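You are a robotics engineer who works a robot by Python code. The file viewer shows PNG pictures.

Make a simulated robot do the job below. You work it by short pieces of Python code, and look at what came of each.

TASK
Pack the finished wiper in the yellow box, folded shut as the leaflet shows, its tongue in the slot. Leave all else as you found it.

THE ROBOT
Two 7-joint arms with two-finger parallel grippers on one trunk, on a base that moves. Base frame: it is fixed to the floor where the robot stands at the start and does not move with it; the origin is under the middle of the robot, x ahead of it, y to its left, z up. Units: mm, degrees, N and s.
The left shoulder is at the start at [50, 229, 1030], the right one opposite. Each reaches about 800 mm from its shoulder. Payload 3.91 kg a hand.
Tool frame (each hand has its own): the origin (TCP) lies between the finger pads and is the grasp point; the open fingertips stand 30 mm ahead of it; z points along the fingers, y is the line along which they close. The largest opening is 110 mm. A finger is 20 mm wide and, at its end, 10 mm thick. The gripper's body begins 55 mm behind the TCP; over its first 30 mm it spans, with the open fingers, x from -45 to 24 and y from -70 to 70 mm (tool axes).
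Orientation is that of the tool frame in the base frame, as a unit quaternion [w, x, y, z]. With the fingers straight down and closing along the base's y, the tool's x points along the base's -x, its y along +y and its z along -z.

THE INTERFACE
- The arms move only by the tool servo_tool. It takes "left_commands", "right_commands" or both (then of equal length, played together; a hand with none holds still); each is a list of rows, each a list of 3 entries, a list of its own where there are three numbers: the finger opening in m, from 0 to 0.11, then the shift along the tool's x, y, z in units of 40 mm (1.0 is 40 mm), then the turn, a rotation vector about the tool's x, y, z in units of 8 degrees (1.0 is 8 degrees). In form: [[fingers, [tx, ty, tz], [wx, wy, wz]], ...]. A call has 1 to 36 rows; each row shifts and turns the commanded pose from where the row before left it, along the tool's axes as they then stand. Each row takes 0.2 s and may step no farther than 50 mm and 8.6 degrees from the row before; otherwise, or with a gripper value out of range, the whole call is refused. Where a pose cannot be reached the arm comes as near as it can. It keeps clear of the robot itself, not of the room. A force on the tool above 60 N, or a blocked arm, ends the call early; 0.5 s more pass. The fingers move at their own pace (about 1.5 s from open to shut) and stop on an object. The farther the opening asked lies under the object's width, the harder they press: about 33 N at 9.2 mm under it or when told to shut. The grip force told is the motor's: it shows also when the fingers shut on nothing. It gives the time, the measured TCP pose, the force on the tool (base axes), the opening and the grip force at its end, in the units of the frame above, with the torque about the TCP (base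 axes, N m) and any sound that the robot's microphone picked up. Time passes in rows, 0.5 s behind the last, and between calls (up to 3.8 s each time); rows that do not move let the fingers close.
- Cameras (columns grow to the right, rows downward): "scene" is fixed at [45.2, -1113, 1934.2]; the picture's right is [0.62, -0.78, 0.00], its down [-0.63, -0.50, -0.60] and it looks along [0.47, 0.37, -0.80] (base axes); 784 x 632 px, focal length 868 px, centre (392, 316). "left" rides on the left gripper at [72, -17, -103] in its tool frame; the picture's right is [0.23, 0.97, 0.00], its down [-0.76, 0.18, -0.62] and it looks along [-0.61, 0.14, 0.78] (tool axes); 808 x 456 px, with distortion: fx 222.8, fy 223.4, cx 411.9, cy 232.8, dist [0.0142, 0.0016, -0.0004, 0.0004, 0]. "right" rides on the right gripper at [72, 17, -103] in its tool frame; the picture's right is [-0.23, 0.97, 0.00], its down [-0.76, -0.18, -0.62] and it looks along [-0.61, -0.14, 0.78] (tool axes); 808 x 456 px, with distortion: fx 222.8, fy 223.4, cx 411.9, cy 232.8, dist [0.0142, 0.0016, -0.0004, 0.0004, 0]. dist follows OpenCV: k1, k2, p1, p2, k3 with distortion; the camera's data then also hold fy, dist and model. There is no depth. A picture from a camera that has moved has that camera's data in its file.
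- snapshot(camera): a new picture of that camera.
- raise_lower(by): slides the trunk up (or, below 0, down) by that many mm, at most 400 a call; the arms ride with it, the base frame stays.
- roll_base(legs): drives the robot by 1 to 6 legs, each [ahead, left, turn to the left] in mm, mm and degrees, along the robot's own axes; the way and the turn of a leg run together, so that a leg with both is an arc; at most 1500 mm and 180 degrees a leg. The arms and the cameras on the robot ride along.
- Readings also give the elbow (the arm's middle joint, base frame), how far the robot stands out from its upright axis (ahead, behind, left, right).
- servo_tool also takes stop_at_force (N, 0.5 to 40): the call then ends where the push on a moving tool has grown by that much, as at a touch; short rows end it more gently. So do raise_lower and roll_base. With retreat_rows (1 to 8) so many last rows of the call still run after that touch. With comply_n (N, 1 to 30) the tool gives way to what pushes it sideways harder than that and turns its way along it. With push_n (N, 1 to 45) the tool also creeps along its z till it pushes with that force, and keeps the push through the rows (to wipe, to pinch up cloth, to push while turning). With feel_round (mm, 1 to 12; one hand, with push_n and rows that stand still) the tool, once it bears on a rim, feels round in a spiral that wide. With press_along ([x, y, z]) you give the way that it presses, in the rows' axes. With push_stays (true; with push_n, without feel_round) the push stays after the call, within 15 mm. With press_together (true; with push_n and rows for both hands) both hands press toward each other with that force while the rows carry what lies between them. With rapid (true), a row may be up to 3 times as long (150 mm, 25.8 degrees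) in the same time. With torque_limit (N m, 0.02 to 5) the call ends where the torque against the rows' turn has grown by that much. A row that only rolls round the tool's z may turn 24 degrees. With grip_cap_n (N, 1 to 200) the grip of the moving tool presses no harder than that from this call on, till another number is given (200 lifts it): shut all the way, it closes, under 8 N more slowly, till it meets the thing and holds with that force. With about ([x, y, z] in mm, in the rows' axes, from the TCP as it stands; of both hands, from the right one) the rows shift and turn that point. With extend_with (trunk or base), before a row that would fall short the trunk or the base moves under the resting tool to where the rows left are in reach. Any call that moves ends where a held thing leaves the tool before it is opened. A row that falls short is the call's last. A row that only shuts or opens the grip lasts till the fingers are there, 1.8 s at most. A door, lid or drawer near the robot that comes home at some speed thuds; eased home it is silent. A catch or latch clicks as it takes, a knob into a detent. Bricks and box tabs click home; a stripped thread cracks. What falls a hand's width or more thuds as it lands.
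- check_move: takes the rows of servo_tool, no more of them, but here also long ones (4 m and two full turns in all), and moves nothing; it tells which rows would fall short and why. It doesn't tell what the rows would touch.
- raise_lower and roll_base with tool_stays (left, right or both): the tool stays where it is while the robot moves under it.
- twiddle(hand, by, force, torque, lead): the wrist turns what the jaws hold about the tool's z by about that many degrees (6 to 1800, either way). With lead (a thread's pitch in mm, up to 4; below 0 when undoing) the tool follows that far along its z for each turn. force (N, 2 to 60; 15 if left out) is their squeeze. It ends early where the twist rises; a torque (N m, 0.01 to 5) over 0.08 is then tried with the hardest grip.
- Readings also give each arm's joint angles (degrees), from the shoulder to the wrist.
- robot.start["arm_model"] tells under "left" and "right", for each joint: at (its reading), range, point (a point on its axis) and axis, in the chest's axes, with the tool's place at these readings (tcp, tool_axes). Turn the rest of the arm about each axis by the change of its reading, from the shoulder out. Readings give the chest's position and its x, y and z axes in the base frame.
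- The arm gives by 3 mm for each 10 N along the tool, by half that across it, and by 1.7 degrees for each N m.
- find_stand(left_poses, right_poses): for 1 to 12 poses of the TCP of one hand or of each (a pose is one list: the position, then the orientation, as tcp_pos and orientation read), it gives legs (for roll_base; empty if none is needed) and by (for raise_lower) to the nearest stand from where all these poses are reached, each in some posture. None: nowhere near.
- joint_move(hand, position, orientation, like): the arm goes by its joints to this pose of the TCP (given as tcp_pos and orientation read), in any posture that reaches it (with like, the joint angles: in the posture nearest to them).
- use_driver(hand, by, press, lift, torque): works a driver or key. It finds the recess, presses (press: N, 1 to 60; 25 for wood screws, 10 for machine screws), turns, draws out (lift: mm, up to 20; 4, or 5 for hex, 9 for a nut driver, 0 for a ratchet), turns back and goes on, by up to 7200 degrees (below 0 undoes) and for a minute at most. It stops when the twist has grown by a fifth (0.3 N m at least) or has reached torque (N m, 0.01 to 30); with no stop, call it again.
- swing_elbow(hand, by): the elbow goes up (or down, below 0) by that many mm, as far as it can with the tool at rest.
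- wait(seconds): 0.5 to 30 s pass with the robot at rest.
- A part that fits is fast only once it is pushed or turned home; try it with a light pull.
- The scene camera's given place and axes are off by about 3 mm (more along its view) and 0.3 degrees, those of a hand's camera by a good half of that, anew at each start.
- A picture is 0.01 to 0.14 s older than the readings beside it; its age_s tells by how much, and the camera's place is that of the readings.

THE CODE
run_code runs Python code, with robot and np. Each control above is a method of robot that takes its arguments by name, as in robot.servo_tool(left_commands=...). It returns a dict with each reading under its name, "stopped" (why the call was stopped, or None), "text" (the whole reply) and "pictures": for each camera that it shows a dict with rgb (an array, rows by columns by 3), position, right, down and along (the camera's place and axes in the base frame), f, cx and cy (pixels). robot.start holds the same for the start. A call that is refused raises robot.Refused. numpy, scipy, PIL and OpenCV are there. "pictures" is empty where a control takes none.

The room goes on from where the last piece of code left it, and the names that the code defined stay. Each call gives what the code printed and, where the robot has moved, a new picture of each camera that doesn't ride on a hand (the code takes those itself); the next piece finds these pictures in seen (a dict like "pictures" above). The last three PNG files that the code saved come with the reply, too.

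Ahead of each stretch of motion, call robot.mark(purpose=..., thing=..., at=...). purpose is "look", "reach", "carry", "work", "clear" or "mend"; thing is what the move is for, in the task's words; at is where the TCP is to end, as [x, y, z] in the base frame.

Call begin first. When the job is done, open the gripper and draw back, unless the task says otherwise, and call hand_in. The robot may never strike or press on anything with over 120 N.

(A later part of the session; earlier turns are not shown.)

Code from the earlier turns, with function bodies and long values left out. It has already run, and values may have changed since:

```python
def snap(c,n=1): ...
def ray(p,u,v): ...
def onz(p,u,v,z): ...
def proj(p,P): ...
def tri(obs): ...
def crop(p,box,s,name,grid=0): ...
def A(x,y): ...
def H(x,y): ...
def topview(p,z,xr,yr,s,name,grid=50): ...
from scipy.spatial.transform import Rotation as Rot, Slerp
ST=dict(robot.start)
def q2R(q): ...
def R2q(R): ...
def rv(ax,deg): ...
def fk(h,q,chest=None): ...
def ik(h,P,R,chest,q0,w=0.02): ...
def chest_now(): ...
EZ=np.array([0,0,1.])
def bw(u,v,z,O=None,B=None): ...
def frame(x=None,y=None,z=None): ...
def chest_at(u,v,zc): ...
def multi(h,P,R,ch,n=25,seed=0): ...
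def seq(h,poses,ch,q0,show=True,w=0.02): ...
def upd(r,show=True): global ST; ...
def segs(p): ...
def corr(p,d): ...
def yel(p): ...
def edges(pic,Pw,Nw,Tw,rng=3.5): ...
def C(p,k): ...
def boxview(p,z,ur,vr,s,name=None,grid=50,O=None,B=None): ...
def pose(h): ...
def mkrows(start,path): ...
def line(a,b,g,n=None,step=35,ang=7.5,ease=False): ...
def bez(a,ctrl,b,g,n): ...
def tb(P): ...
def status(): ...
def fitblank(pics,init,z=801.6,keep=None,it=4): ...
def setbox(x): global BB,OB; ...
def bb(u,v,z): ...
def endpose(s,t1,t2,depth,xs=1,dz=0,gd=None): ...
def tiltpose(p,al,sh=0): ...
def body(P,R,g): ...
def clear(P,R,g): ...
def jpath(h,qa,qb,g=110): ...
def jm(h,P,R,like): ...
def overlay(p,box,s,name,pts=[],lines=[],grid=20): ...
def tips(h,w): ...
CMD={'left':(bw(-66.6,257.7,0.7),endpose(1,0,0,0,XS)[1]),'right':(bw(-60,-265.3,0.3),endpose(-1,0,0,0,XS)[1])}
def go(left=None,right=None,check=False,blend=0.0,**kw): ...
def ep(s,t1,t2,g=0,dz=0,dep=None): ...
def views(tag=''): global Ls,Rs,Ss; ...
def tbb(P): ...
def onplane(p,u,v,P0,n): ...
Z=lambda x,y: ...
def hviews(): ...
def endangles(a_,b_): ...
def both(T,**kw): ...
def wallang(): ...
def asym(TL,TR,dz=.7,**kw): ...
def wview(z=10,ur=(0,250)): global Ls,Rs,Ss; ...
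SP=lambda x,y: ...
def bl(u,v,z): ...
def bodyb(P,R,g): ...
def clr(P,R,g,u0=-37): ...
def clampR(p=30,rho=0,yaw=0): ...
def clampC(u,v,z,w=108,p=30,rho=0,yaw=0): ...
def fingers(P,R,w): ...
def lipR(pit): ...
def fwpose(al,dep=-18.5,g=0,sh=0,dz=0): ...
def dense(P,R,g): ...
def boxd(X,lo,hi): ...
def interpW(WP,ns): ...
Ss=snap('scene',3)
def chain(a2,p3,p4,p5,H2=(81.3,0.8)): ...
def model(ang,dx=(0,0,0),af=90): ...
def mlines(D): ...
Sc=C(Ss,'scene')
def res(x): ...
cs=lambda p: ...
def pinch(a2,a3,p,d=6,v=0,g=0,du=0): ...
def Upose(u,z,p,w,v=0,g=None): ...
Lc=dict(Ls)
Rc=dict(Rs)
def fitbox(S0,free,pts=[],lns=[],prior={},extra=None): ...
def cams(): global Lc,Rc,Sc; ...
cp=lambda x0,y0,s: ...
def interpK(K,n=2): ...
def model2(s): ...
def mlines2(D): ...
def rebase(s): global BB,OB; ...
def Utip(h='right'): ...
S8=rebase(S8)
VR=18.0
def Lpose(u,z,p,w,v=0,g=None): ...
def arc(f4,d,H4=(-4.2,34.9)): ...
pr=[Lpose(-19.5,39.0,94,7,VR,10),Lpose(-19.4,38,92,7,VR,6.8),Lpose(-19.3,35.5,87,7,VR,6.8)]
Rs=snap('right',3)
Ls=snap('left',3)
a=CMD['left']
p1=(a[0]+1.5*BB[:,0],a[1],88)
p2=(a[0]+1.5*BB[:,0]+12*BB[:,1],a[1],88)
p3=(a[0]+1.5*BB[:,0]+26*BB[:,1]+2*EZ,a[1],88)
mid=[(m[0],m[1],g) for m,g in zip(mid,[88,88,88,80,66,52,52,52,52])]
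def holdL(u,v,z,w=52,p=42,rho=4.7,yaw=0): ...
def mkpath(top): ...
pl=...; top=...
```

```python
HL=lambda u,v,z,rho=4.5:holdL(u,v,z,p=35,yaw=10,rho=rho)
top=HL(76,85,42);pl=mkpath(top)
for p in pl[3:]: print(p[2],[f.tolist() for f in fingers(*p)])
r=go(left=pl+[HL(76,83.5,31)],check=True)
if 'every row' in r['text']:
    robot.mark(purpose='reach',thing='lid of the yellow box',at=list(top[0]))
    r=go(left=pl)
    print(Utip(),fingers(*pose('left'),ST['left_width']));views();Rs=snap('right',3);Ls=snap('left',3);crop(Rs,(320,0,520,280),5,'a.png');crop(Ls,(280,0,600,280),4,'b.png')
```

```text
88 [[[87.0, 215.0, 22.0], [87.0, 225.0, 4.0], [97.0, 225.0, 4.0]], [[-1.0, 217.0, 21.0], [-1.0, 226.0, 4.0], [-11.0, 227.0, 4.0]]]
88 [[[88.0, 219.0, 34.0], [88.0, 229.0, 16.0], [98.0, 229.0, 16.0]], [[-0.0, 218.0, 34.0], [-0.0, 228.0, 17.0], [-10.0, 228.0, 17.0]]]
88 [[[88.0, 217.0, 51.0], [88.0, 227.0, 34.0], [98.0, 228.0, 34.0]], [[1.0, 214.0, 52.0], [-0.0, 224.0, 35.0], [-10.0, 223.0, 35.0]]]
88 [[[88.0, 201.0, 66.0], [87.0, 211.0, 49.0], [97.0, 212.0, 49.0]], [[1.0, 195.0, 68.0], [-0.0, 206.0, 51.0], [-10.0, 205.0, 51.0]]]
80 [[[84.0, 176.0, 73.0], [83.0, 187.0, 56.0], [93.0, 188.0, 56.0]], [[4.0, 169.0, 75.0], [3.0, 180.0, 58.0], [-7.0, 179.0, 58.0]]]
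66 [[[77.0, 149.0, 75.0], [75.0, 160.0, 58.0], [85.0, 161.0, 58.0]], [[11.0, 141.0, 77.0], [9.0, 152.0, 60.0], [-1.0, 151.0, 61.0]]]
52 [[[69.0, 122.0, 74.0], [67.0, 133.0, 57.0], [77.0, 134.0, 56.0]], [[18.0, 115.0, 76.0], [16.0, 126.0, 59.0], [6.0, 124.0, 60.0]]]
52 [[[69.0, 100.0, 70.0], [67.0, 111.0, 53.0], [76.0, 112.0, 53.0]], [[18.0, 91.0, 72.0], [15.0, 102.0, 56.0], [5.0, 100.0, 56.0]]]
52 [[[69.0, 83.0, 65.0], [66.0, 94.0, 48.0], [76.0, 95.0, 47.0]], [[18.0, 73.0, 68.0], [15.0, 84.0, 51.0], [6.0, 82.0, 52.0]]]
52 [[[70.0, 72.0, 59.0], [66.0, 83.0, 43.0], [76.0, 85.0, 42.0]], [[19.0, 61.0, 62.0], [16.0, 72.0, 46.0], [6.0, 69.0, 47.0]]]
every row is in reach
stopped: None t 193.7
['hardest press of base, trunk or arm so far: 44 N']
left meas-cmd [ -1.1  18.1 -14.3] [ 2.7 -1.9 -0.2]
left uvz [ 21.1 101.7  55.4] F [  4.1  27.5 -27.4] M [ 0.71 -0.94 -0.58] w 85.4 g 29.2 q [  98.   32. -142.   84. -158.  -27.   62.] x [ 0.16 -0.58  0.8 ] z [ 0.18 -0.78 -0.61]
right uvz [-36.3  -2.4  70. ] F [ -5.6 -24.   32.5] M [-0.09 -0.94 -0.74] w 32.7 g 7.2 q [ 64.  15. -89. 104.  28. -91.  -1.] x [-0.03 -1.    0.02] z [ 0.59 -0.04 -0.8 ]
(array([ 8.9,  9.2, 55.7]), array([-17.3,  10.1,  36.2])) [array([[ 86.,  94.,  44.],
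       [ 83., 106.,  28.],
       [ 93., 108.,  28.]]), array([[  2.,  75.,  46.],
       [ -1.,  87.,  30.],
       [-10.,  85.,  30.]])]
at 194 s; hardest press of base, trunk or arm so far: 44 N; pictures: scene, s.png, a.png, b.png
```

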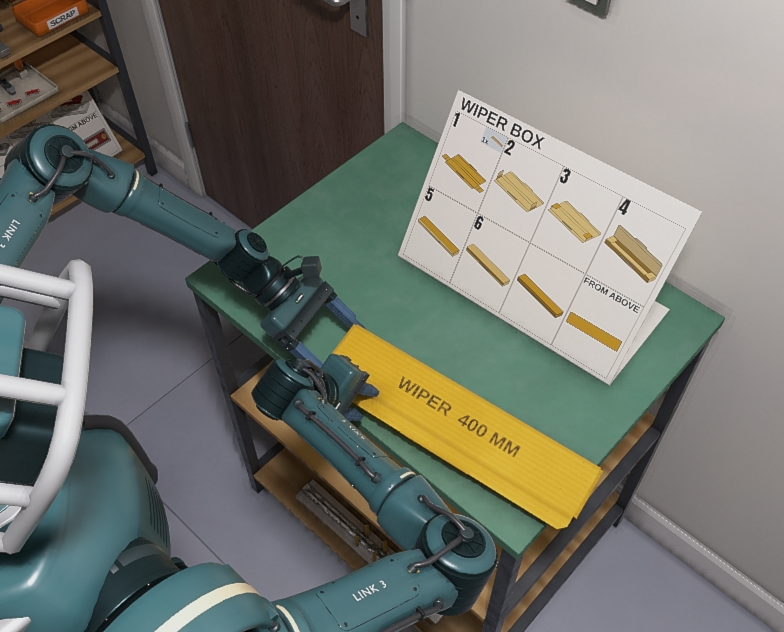

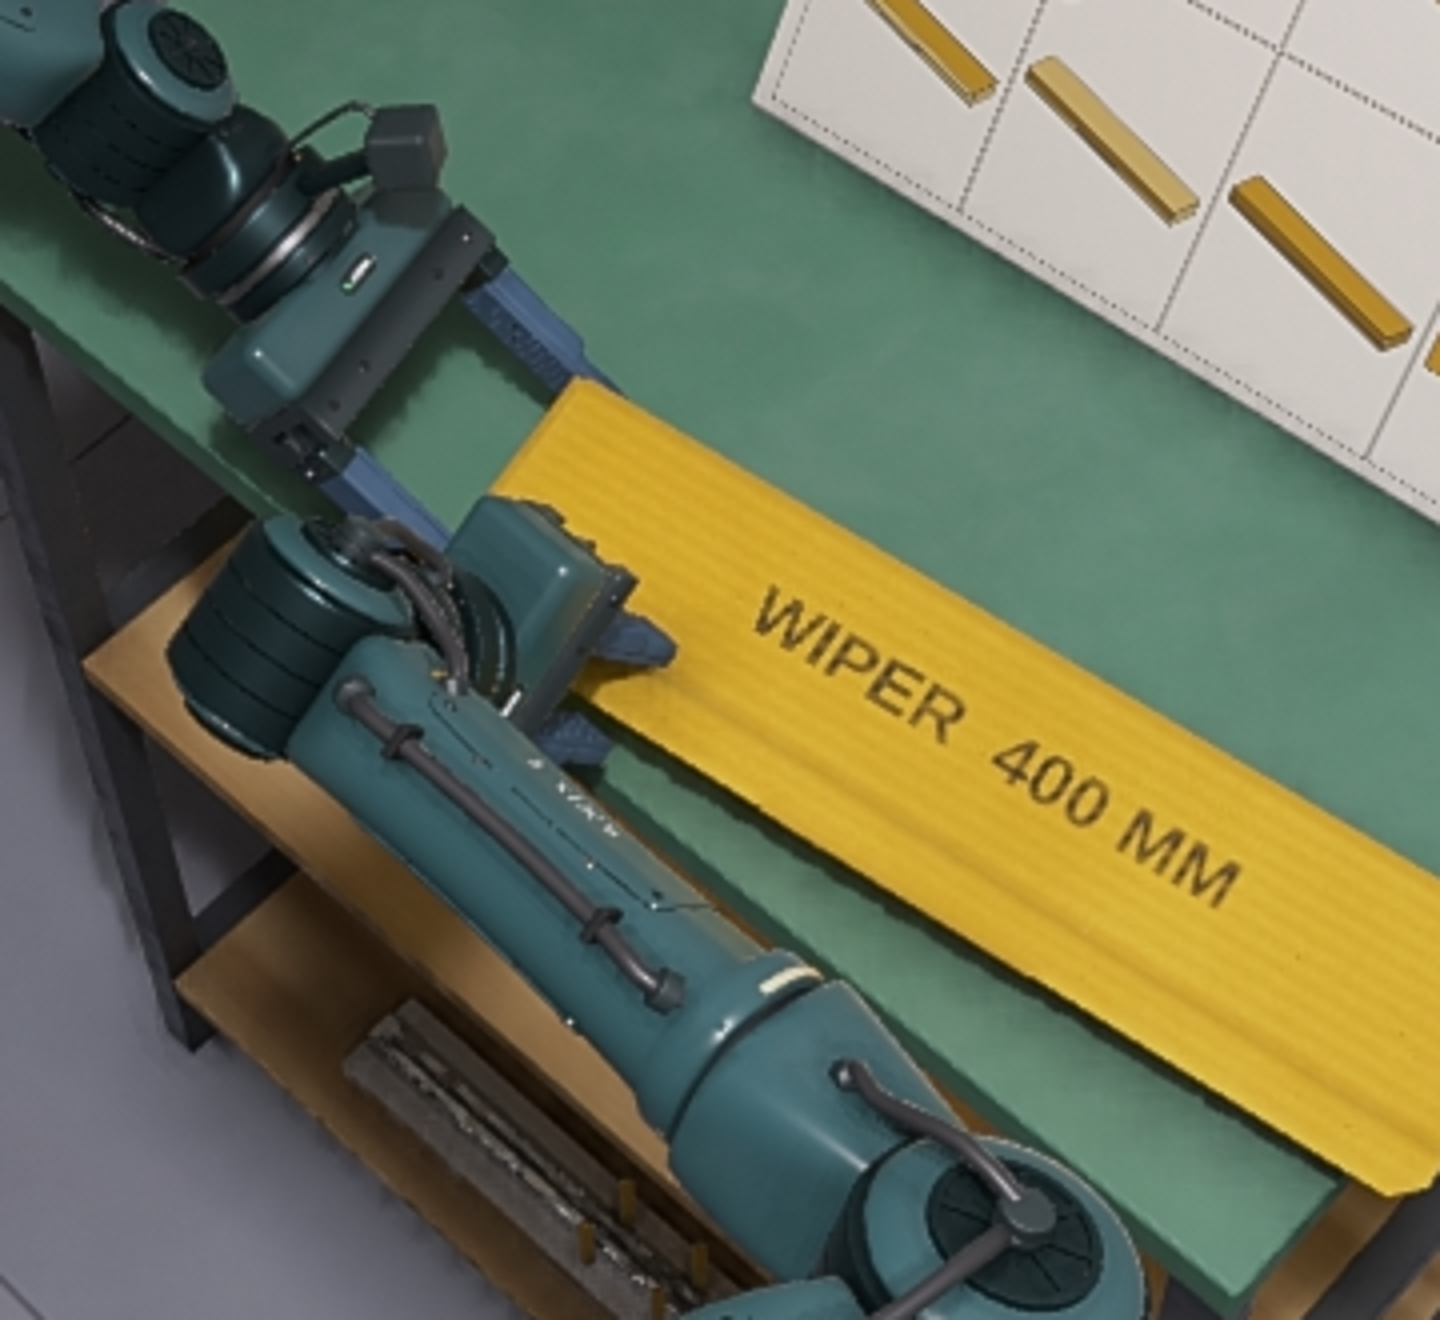

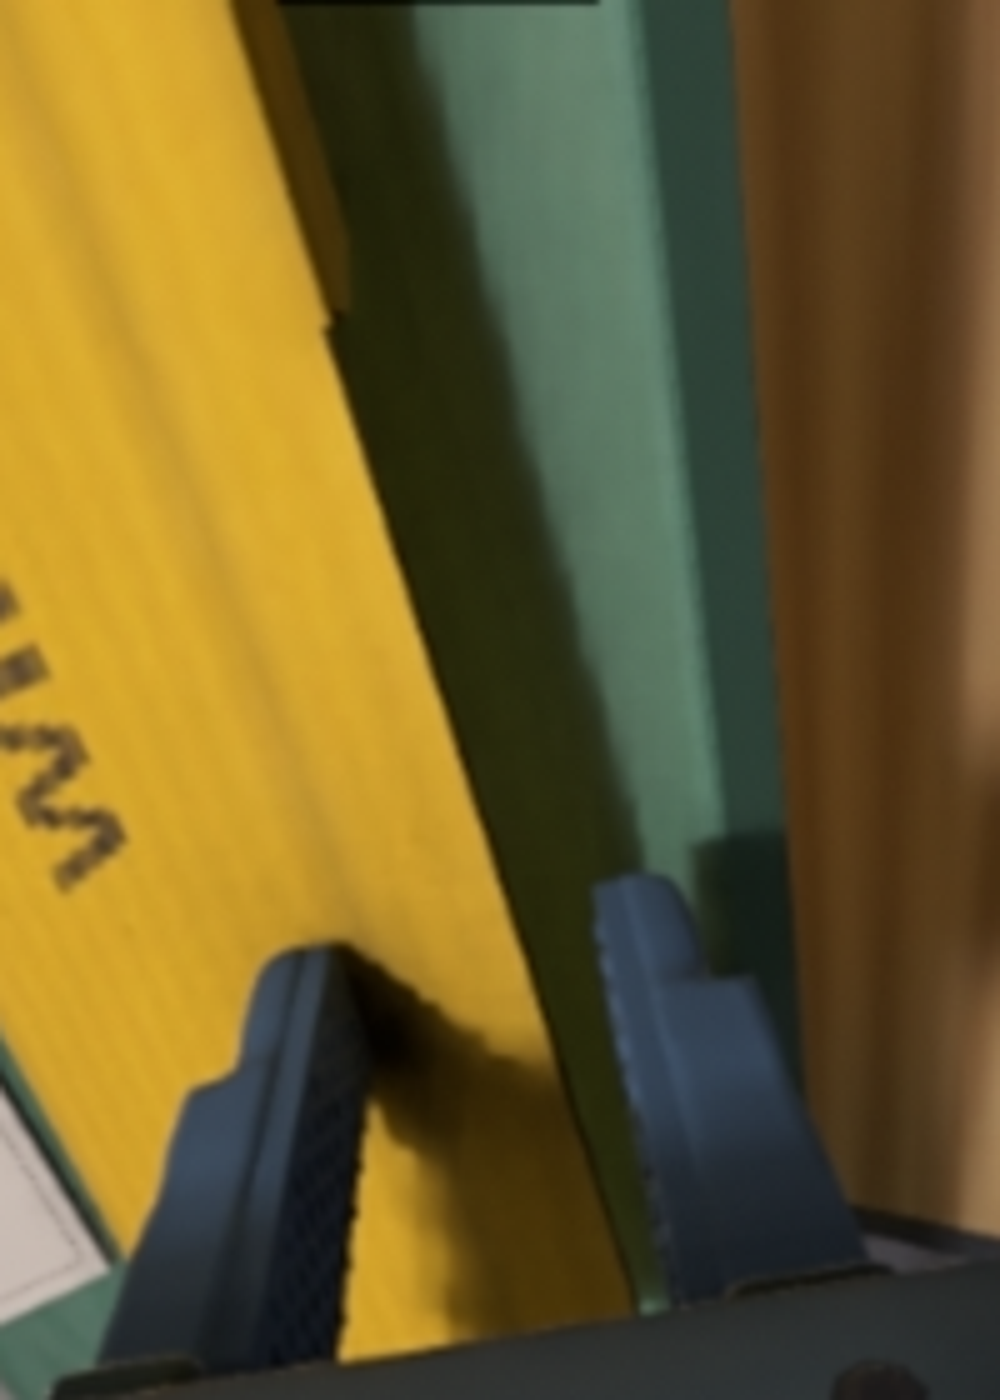

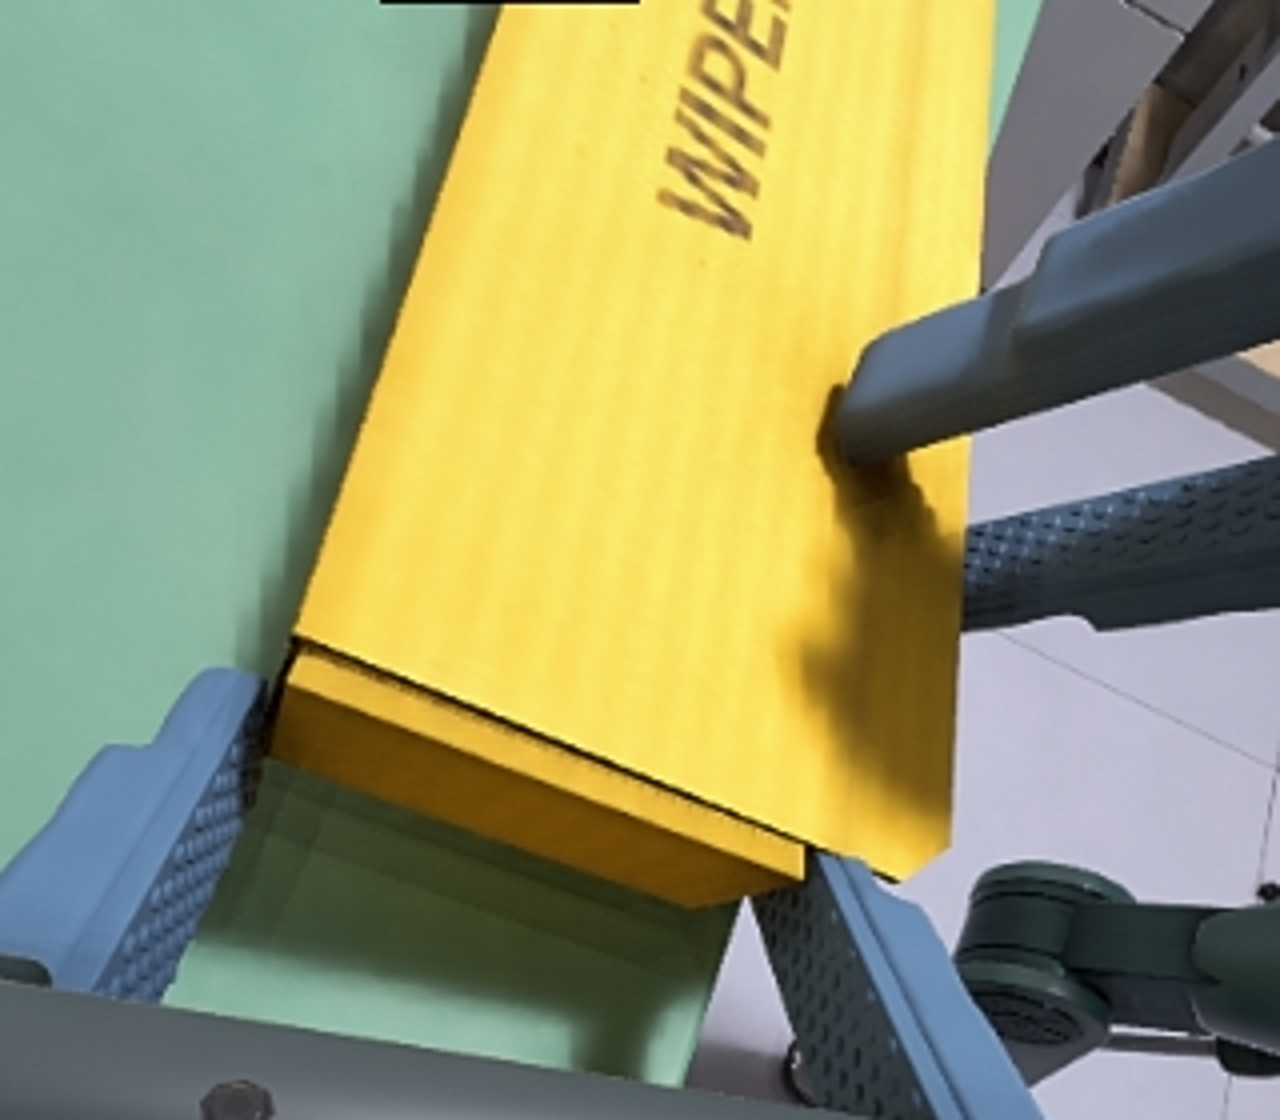

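```python
Lm=pose('left');Rm=pose('right')
Rt=(Rm[0]-0.4*EZ,Rm[1])
pl=line(CMD['left'],Lm,52,n=4);pr=line(CMD['right'],Rt,30,n=4)
robot.mark(purpose='mend',thing='yellow box',at=list(Lm[0]))
r=go(left=pl,right=pr)
print(Utip(),fingers(*pose('left'),ST['left_width']));views();Rs=snap('right',3);Ls=snap('left',3)
crop(Ss,(320,300,640,560),4,'s.png');crop(Rs,(320,0,520,280),5,'a.png');crop(Ls,(280,0,600,280),4,'b.png')
```

```text
stopped: None t 194.7
['hardest press of base, trunk or arm so far: 44 N']
left meas-cmd [-1.8  0.2 -2.8] [ 0.4 -0.2  0.1]
right meas-cmd [ 0.6  0.9 -2.2] [-0.2  0.2 -0.3]
left uvz [ 19.2 102.   52.6] F [-0.9 -1.1 -5.7] M [ 0.23 -0.16  0.17] w 85.3 g 29.5 q [  97.   32. -142.   85. -158.  -26.   61.] x [ 0.16 -0.59  0.79] z [ 0.18 -0.77 -0.61]
right uvz [-35.7  -1.6  67.4] F [1.  0.4 6.3] M [ 0.05 -0.19  0.02] w 31.0 g 1.9 q [ 64.  15. -89. 103.  28. -92.  -1.] x [-0.04 -1.    0.03] z [ 0.59 -0.04 -0.81]
(array([ 8.8,  9.8, 52.4]), array([-16.1,  10.8,  34.1])) [array([[ 84.,  94.,  42.],
       [ 81., 106.,  26.],
       [ 91., 108.,  26.]]), array([[  1.,  76.,  43.],
       [ -2.,  88.,  27.],
       [-12.,  85.,  27.]])]
at 195 s; hardest press of base, trunk or arm so far: 44 N; pictures: scene, s.png, a.png, b.png
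```

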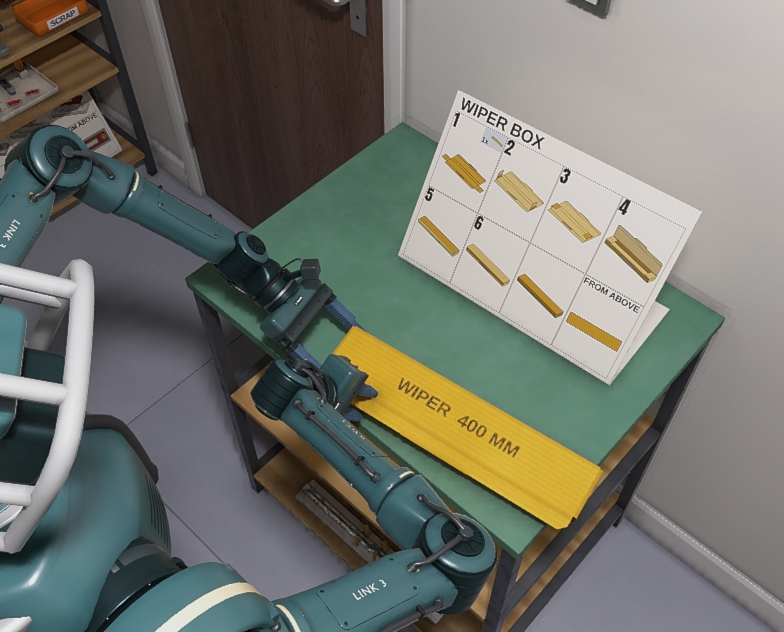

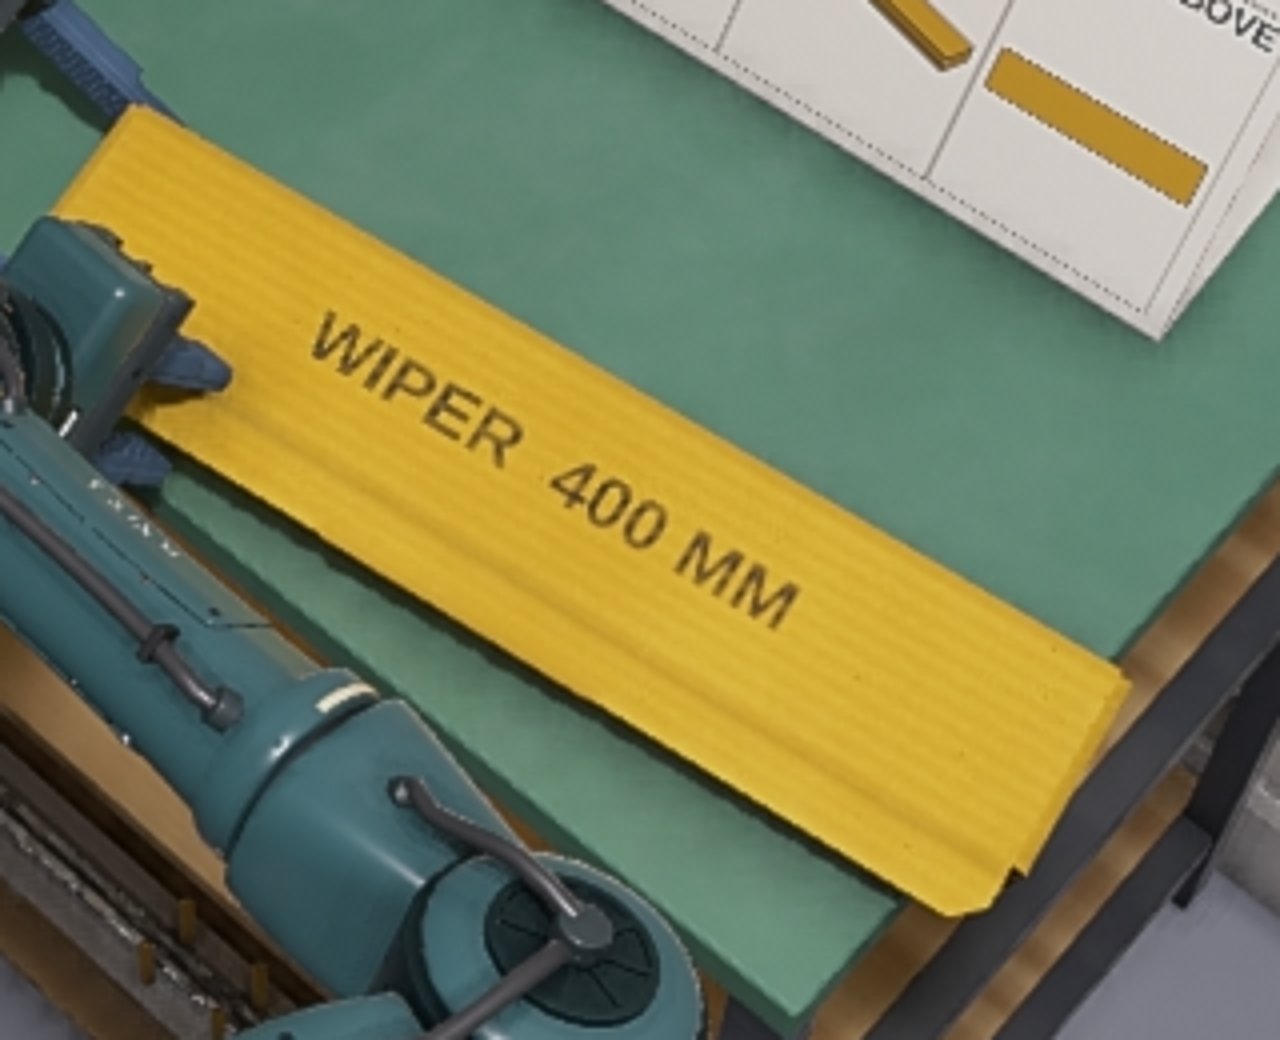

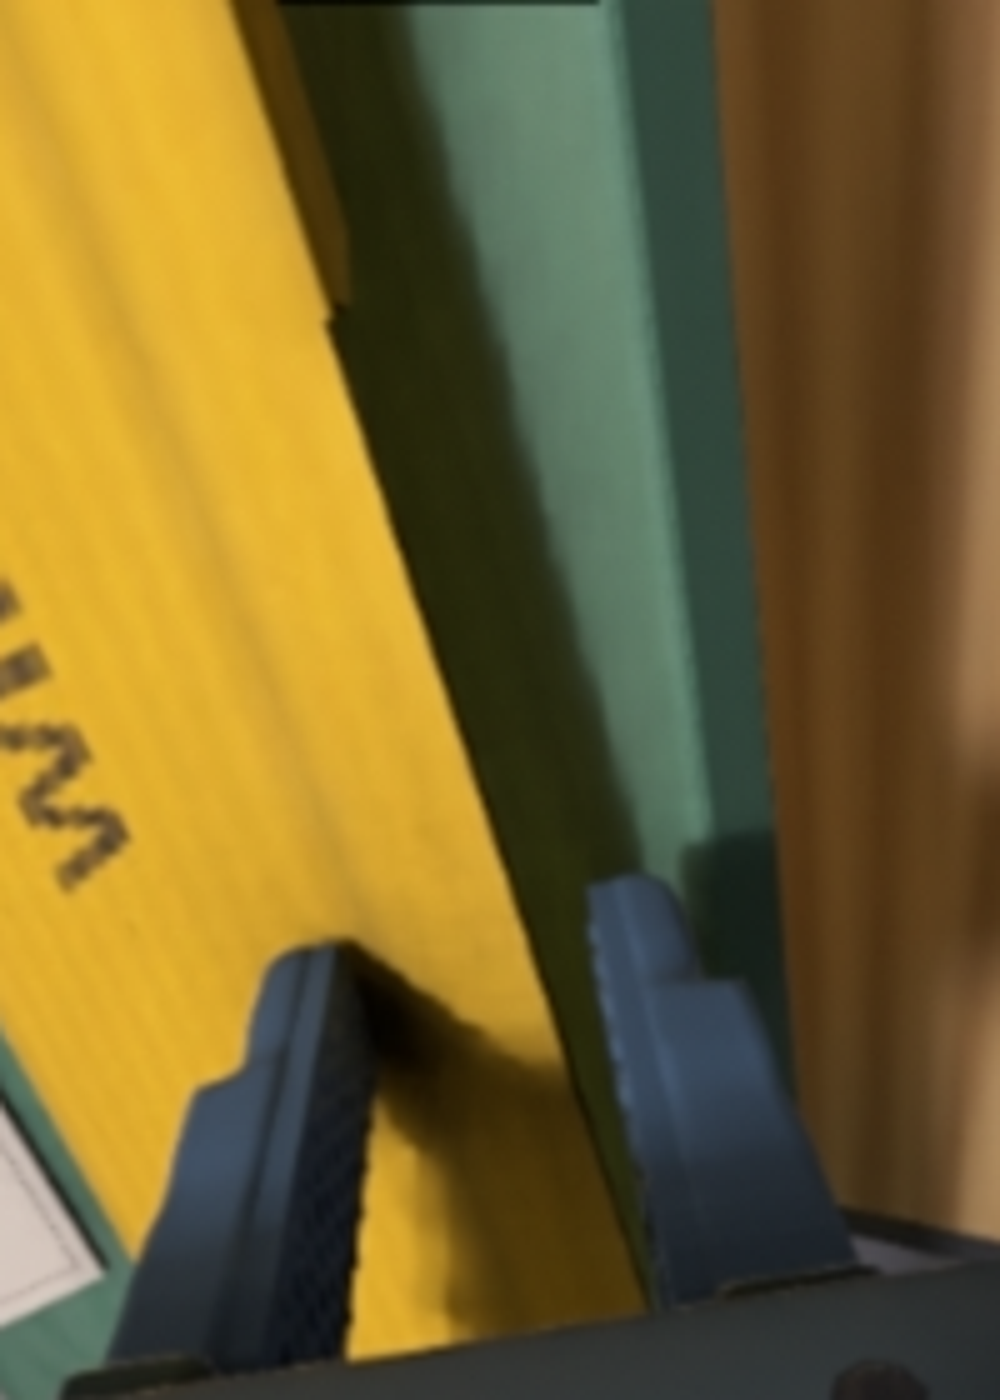

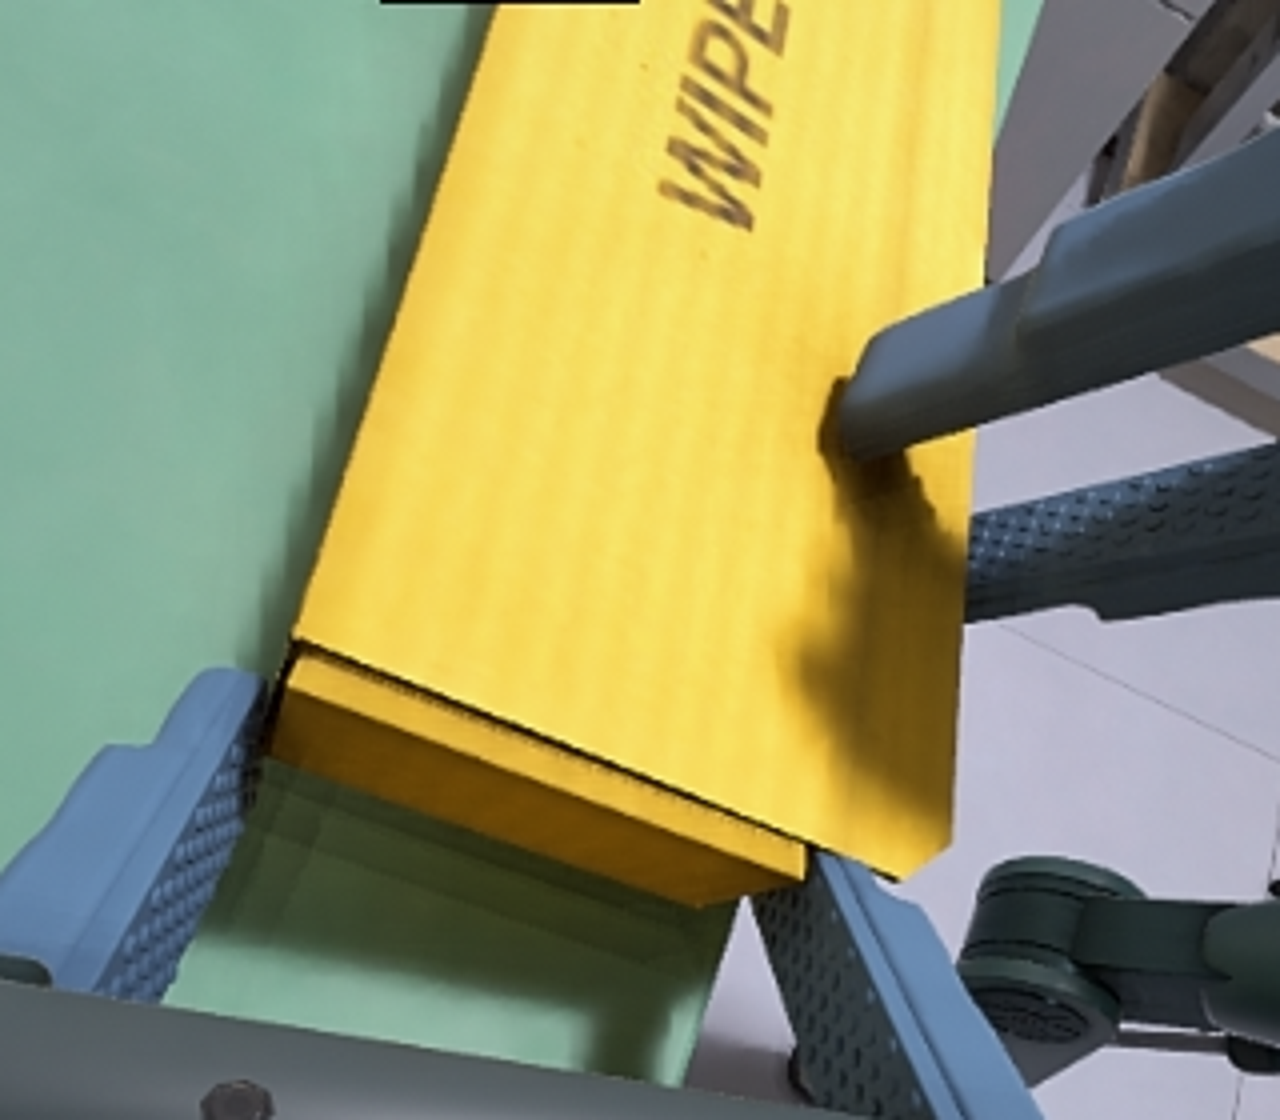

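```python
cams();R_=cp(320,0,5);C_=cp(280,0,4);Q_=cp(320,300,4)
pts=[(Sc,'H3L',Q_(146,105),.7),(Sc,'H3R',Q_(1118,668),.7),(Sc,'H5R',Q_(950,916),.7),(Sc,'chR',Q_(988,908),.7),(Sc,'tbL',Q_(322,536),.3),(Sc,'tbR',Q_(580,695),.3),(Sc,'HdbR',Q_(1132,684),.7),(Sc,'HdfR',Q_(1026,876),.7),
(Lc,'H3L',C_(295,638),.5),(Lc,'H4L',C_(836,852),.4),(Lc,'chL',C_(899,881),.4),(Lc,'H5L',C_(951,843),.4),(Lc,'HdbL',C_(288,686),.5),(Lc,'HdfL',C_(805,881),.5),(Lc,'e0fL',C_(700,906),.5),(Lc,'e0bL',C_(270,757),.4),
(Rc,'tbL',R_(332,318),.4)]
lns=[(Lc,('H5L','H5R'),C_(1000,10),.4),(Lc,('H4L','H4R'),C_(905,300),.2),(Lc,('H3L','H3R'),C_(495,8),.5),(Rc,('H5L','H5R'),R_(640,1290),.4),(Rc,('H4L','H4R'),R_(335,860),.4),(Rc,('H4L','H4R'),R_(110,270),.3)]
S0=dict(S8);S0.update(du=30,dv=-120,yaw=7,dz=10,roll=3,tilt=0,p4=15,p5=93,eL=80,eR=78)
S9=fitbox(S0,['du','dv','yaw','dz','roll','tilt','a2','p3','p4','eL','eR'],pts,lns,prior={'a2':(92,2),'p3':(88,2)})
D=model2(S9)
for k in ['H1','H2','H3','H4','H5']: print(k,tbb(D[k+'L']).round(1),tbb(D[k+'R']).round(1))
def boxT(s):
    M=rv(EZ,s['yaw'])@rv([1,0,0],s.get('roll',0));Mt=rv([0,1,0],-s.get('tilt',0));h1=np.array([-1.6,0,0.8])
    O=OB+BB@(M@(Mt@(-h1)+h1-np.array([40,0,0]))+np.array([40+s['du'],s['dv'],s.get('dz',0)]));return O,BB@M@Mt
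Ob,Bb=boxT(S9)
def rel(h,w):
    P,R=pose(h);return [np.round([Bb.T@(P+R@np.array([x,s*(w/2+t),30])-Ob) for x,t in((10,0),(-10,0),(-10,10))],1).tolist() for s in(-1,1)],(Bb.T@R).round(2).T.tolist()
print(rel('left',85.3));print(rel('right',31))
overlay(Lc,(280,0,600,280),4,'b.png',lines=mlines2(D),grid=0);overlay(Sc,(320,300,640,560),4,'a.png',lines=mlines2(D),grid=0)
```

```text
{'du': (33.8, 1.3), 'dv': (-104.6, 1.0), 'yaw': (8.8, 0.3), 'dz': (9.4, 2.5), 'roll': (3.7, 0.7), 'tilt': (10.3, 1.2), 'a2': (91.2, 1.1), 'p3': (88.7, 1.2), 'p4': (5.0, 5.5), 'eL': (80.6, 1.8), 'eR': (78.8, 2.6)}
[-1.  -0.   0.6  0.6 -0.4  0.1  0.1 -0.1  0.1  0.   0.5  0.1  0.2  0.  -0.2  0.1 -0.8  0.4  0.8  0.7  0.4  0.5 -0.1  0.7 -0.5 -0.2  0.5  0.2 -0.3  0.  -0.4
 -0.3 -1.1 -1.2  0.6  0.5  0.1 -0.7 -0.3  0.3 -0.4  0.4]
H1 [ 0.9 93.6 23.7] [  64.6 -315.8   -3.3]
H2 [ 81.6 105.2  38.5] [ 145.3 -304.2   11.5]
H3 [ 75.3 102.   71.7] [ 139.  -307.4   44.7]
H4 [-7.1 90.2 56.8] [  56.7 -319.2   29.8]
H5 [-26.9  77.4  50.3] [  33.7 -312.3   24.6]
([[[82.6, 196.7, 4.4], [78.6, 207.9, -11.7], [88.4, 208.5, -13.7]], [[-0.9, 191.3, 21.2], [-4.8, 202.4, 5.1], [-14.6, 201.7, 7.1]]], [[0.2, -0.56, 0.81], [-0.98, -0.06, 0.2], [-0.06, -0.83, -0.56]])
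([[[-2.4, 115.9, 36.5], [1.5, 135.4, 34.0], [10.3, 134.2, 38.5]], [[-29.8, 119.5, 22.6], [-26.0, 139.0, 20.1], [-34.8, 140.2, 15.6]]], [[-0.19, -0.97, 0.13], [-0.89, 0.12, -0.45], [0.42, -0.2, -0.88]])
at 195 s; hardest press of base, trunk or arm so far: 44 N; pictures: b.png, a.png
```

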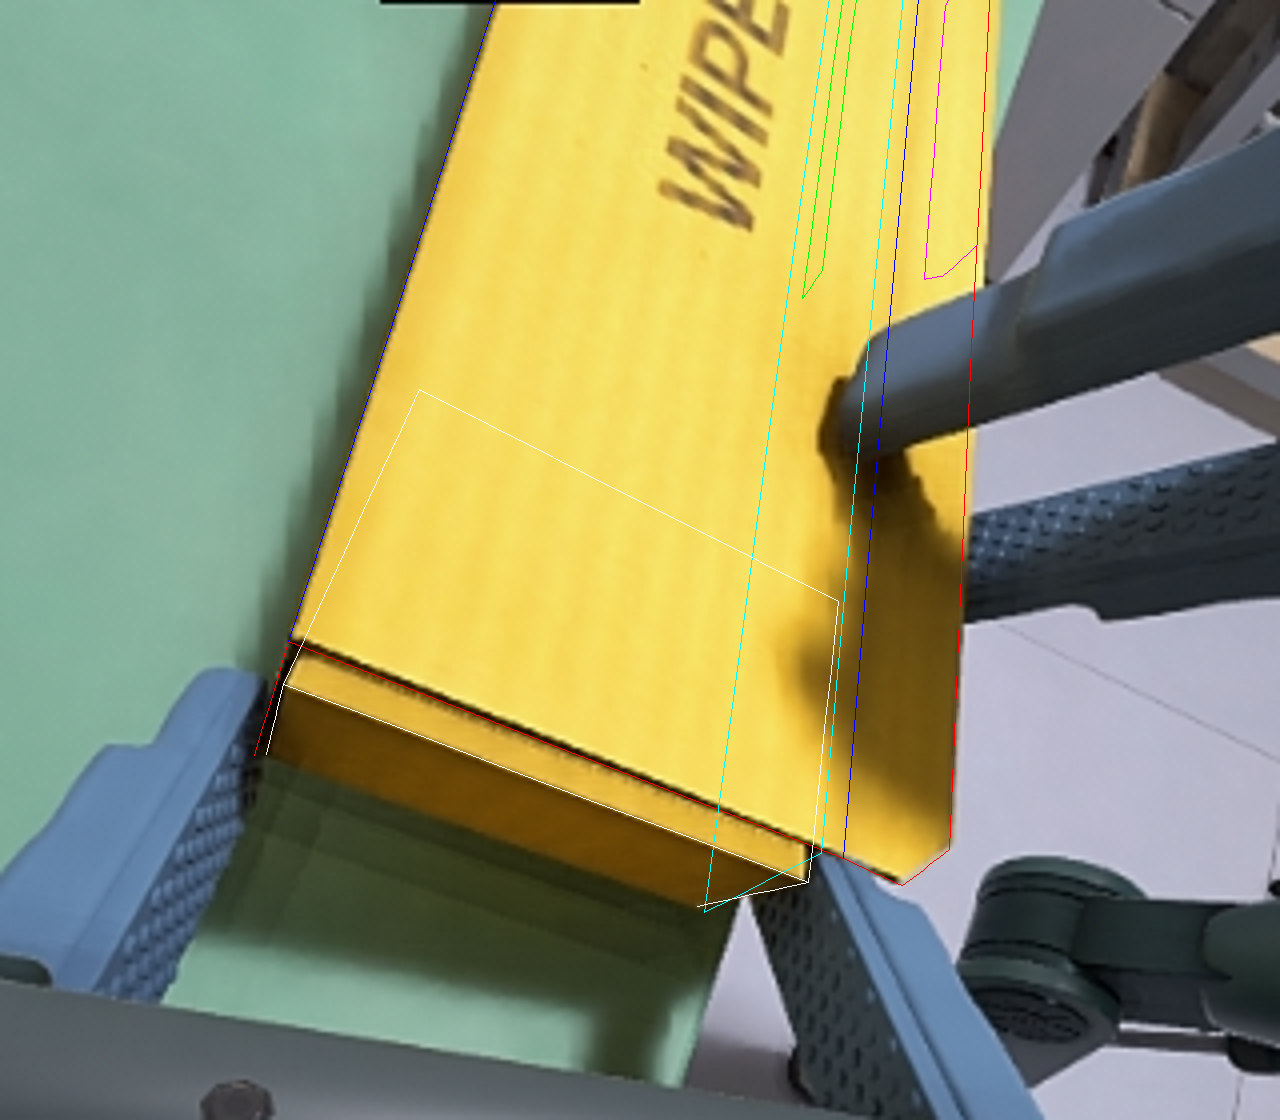

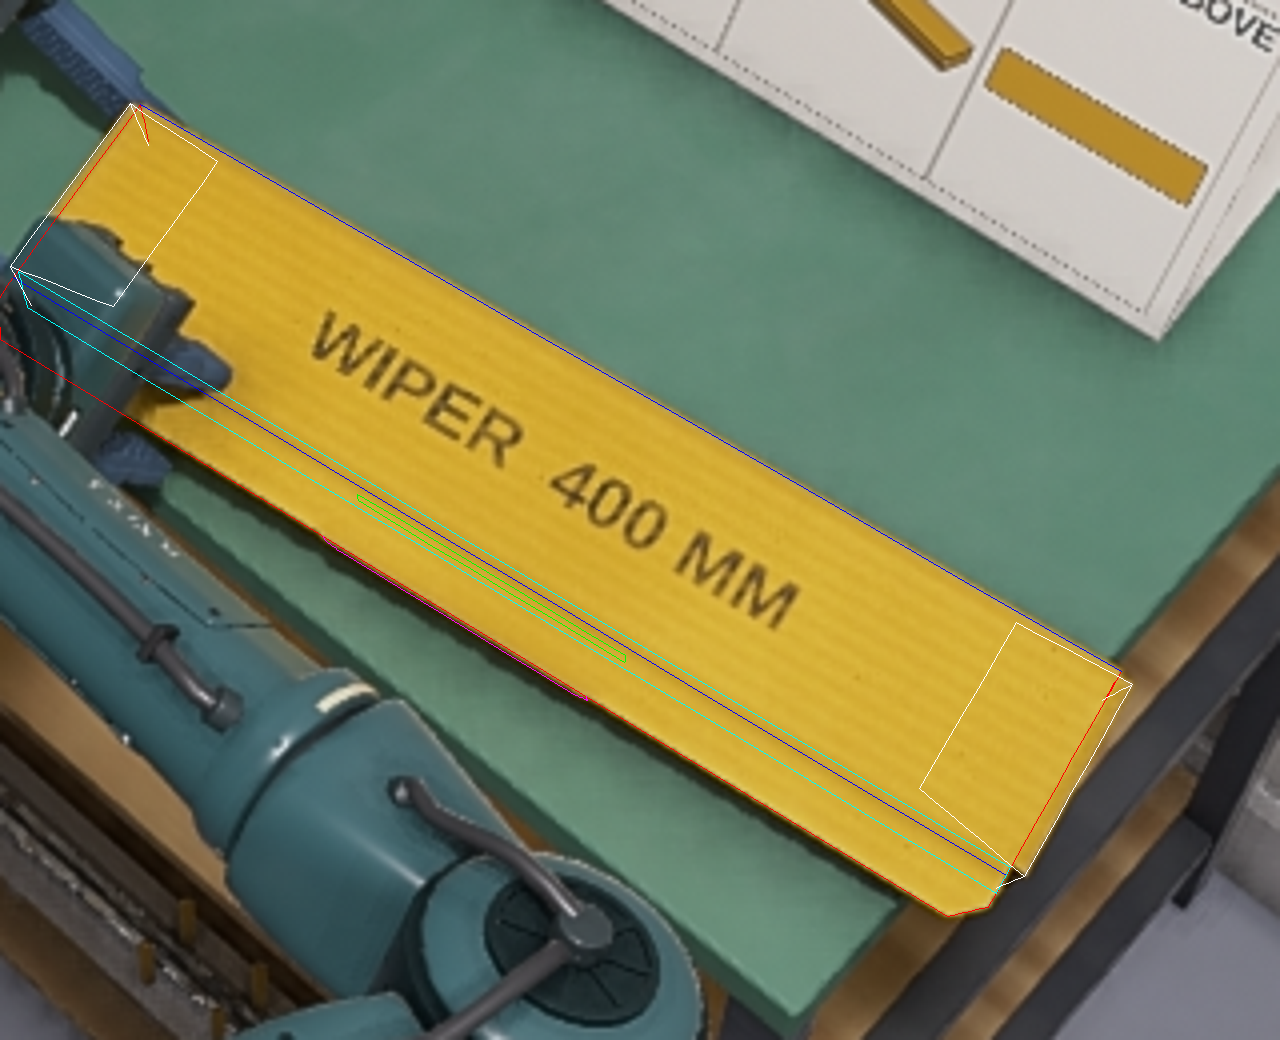

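```python
CMD['left']=pose('left');CMD['right']=pose('right')
PL,RL=pose('left');relL=(Bb.T@(PL-Ob),Bb.T@RL)
PR,RR=pose('right');w0=31
U0=Bb.T@(PR+RR@np.array([0,-w0/2,30])-Ob);Rr0=Bb.T@RR;print(U0)
h1L=np.array([-1.6,207.6,0.8])
def boxpose(H,yaw,roll,tilt):
    B=BB@rv([0,0,1],yaw)@rv([1,0,0],roll)@rv([0,1,0],-tilt);return bb(*H)-B@h1L,B
Hs=tbb(Ob+Bb@h1L);He=np.array([10,200,1.6])
Rr1=BB.T@lipR(103);wv=Rot.from_matrix(Rr0.T@Rr1).as_rotvec()
N=14;pl=[];pr=[];prevw=31
for i in range(1,N+1):
    t=i/N;te=0.5*t+0.5*(1-np.cos(np.pi*t))/2;tz=np.clip((te-0.15)/0.85,0,1)
    H=Hs+(He-Hs)*te;H[2]=Hs[2]+(He[2]-Hs[2])*tz
    O,B=boxpose(H,8.8+(2-8.8)*te,3.7+(0.3-3.7)*tz,10.3)
    pl.append((O+B@relL[0],B@relL[1],52))
    w=31+24*np.clip((i-2)/8,0,1);Rr=Rr0@Rot.from_rotvec(wv*t).as_matrix()
    Ut=U0+(np.array([35,15,0])-U0)*te;zrel=[(Rr@np.array([x,-y,0]))[2] for x in(10,-10) for y in(0,9)]
    Ut[2]=35.6-min(zrel)+min(1,i/2)*3+0*U0[2] if i>1 else max(U0[2],35.6-min(zrel))+0.5
    pr.append((O+B@(Ut-Rr@np.array([0,-w/2,30])),B@Rr,prevw));prevw=w
    print(tbb(pl[-1][0]).round(0),tbb(pr[-1][0]).round(0),Ut.round(1),w)
Oe,Be=O,B
print(fingers(*pl[-1][:2],85.3),fingers(*pr[-1]))
r=go(left=pl,right=pr,check=True)
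Q=seq('left',[p[:2] for p in pl[1::3]],chest_now(),ST['left_joint angles'])
```

```text
[ -0.47 125.66  35.28]
[ 36. 119.  53.] [-19.  12.  71.] [  1.  121.   37.3] 31.0
[ 37. 124.  53.] [-16.  11.  75.] [  2.9 115.   39.8] 31.0
[ 38. 131.  52.] [-13.  11.  75.] [  5.3 107.8  39.7] 34.0
[ 39. 139.  50.] [-10.  11.  74.] [ 7.9 99.4 39.7] 37.0
[ 40. 147.  48.] [-7. 11. 74.] [10.9 90.2 39.6] 40.0
[ 41. 156.  46.] [-4. 11. 73.] [14.  80.4 39.6] 43.0
[ 42. 166.  43.] [-1. 11. 73.] [17.3 70.3 39.5] 46.0
[ 43. 175.  41.] [ 2. 10. 72.] [20.5 60.2 39.4] 49.0
[ 44. 185.  38.] [ 5. 10. 72.] [23.6 50.4 39.3] 52.0
[ 45. 193.  36.] [ 8. 10. 73.] [26.6 41.2 39.5] 55.0
[ 45. 201.  34.] [11.  9. 74.] [29.3 32.9 39.8] 55.0
[ 46. 208.  32.] [14.  9. 75.] [31.6 25.6 40.1] 55.0
[ 47. 214.  31.] [17.  8. 76.] [33.5 19.6 40.5] 55.0
[ 47. 218.  30.] [20.  8. 78.] [35.  15.  40.8] 55.0
[array([[ 93., 192.,  20.],
       [ 91., 203.,   4.],
       [101., 204.,   3.]]), array([[  8., 183.,  22.],
       [  6., 195.,   5.],
       [ -4., 194.,   5.]])] [array([[46., -2., 47.],
       [45., 18., 46.],
       [55., 19., 46.]]), array([[ -9.,  -4.,  49.],
       [-10.,  16.,  49.],
       [-20.,  16.,  49.]])]
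every row is in reach
[  98.   33. -143.   84. -158.  -28.   61.] 0.0 elbow [-184.  381.  383.]
[  97.   34. -144.   81. -160.  -34.   59.] 0.0 elbow [-189.  389.  377.]
[  95.   36. -144.   76. -161.  -40.   58.] 0.0 elbow [-193.  396.  368.]
[  93.   37. -144.   70. -162.  -47.   56.] 0.0 elbow [-196.  401.  357.]
[  91.   37. -144.   66. -162.  -52.   55.] 0.0 elbow [-198.  402.  349.]
at 195 s; hardest press of base, trunk or arm so far: 44 N; pictures: scene
```

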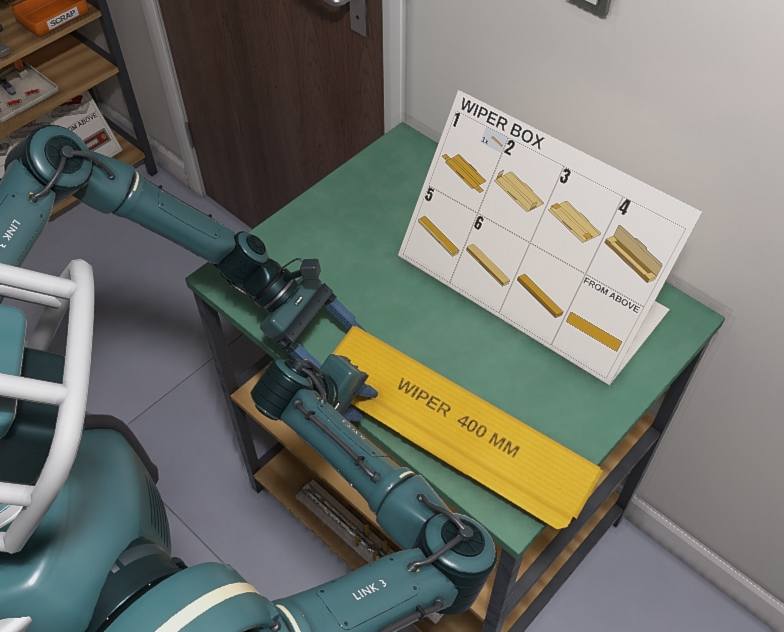

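```python
pl=[];pr=[]
for i in range(1,N+1):
    t=i/N;te=0.5*t+0.5*(1-np.cos(np.pi*t))/2;tz=np.clip((te-0.15)/0.85,0,1)
    H=Hs+(He-Hs)*te;H[2]=Hs[2]+(He[2]-Hs[2])*tz
    O,B=boxpose(H,8.8+(2-8.8)*te,3.7+(0.3-3.7)*tz,10.3)
    pl.append((O+B@relL[0],B@relL[1],52))
    w=31+33*np.clip(i/9,0,1);Rr=Rr0@Rot.from_rotvec(wv*t).as_matrix()
    Ut=U0+(np.array([35,15,0])-U0)*te;zrel=[(Rr@np.array([x,-y,0]))[2] for x in(10,-10) for y in(0,9)]
    Ut[2]=35.6-min(zrel)+min(1,i/2)*2.5
    pr.append((O+B@(Ut-Rr@np.array([0,-w/2,30])),B@Rr,w))
robot.mark(purpose='mend',thing='yellow box',at=list(pl[-1][0]))
r=go(left=pl,right=pr,stop_at_force=14)
print(Utip(),fingers(*pose('left'),ST['left_width']));views();Rs=snap('right',3);Ls=snap('left',3)
crop(Rs,(240,0,560,280),4,'a.png');crop(Ls,(280,0,600,280),4,'b.png')
```

```text
stopped: None t 199.6
['hardest press of base, trunk or arm so far: 44 N']
left meas-cmd [ 0.8 -1.1 -0.9] [-0.5  0.3  0.2]
right meas-cmd [-1.9  0.8 -0.7] [-0.1  1.   0.4]
left uvz [ 28.8 204.9  28.7] F [ 1.7 -3.3 -1.9] M [0.07 0.08 0.37] w 85.1 g 27.6 q [  91.   37. -145.   66. -161.  -52.   55.] x [ 0.09 -0.55  0.83] z [ 0.09 -0.83 -0.56]
right uvz [-1.  -4.4 76.7] F [-1.1  1.7  1.7] M [ 0.08 -0.07  0.09] w 64.3 g 0.0 q [ 69.   7. -75.  70.  69. -96. -34.] x [ 0.07 -1.    0.01] z [-0.06 -0.01 -1.  ]
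(array([43.3,  9.3, 44.7]), array([-20.8,   6.7,  48.9])) [array([[ 93., 191.,  19.],
       [ 92., 202.,   3.],
       [102., 203.,   2.]]), array([[  9., 182.,  21.],
       [  7., 193.,   5.],
       [ -3., 192.,   5.]])]
at 200 s; hardest press of base, trunk or arm so far: 44 N; pictures: scene, s.png, a.png, b.png
```

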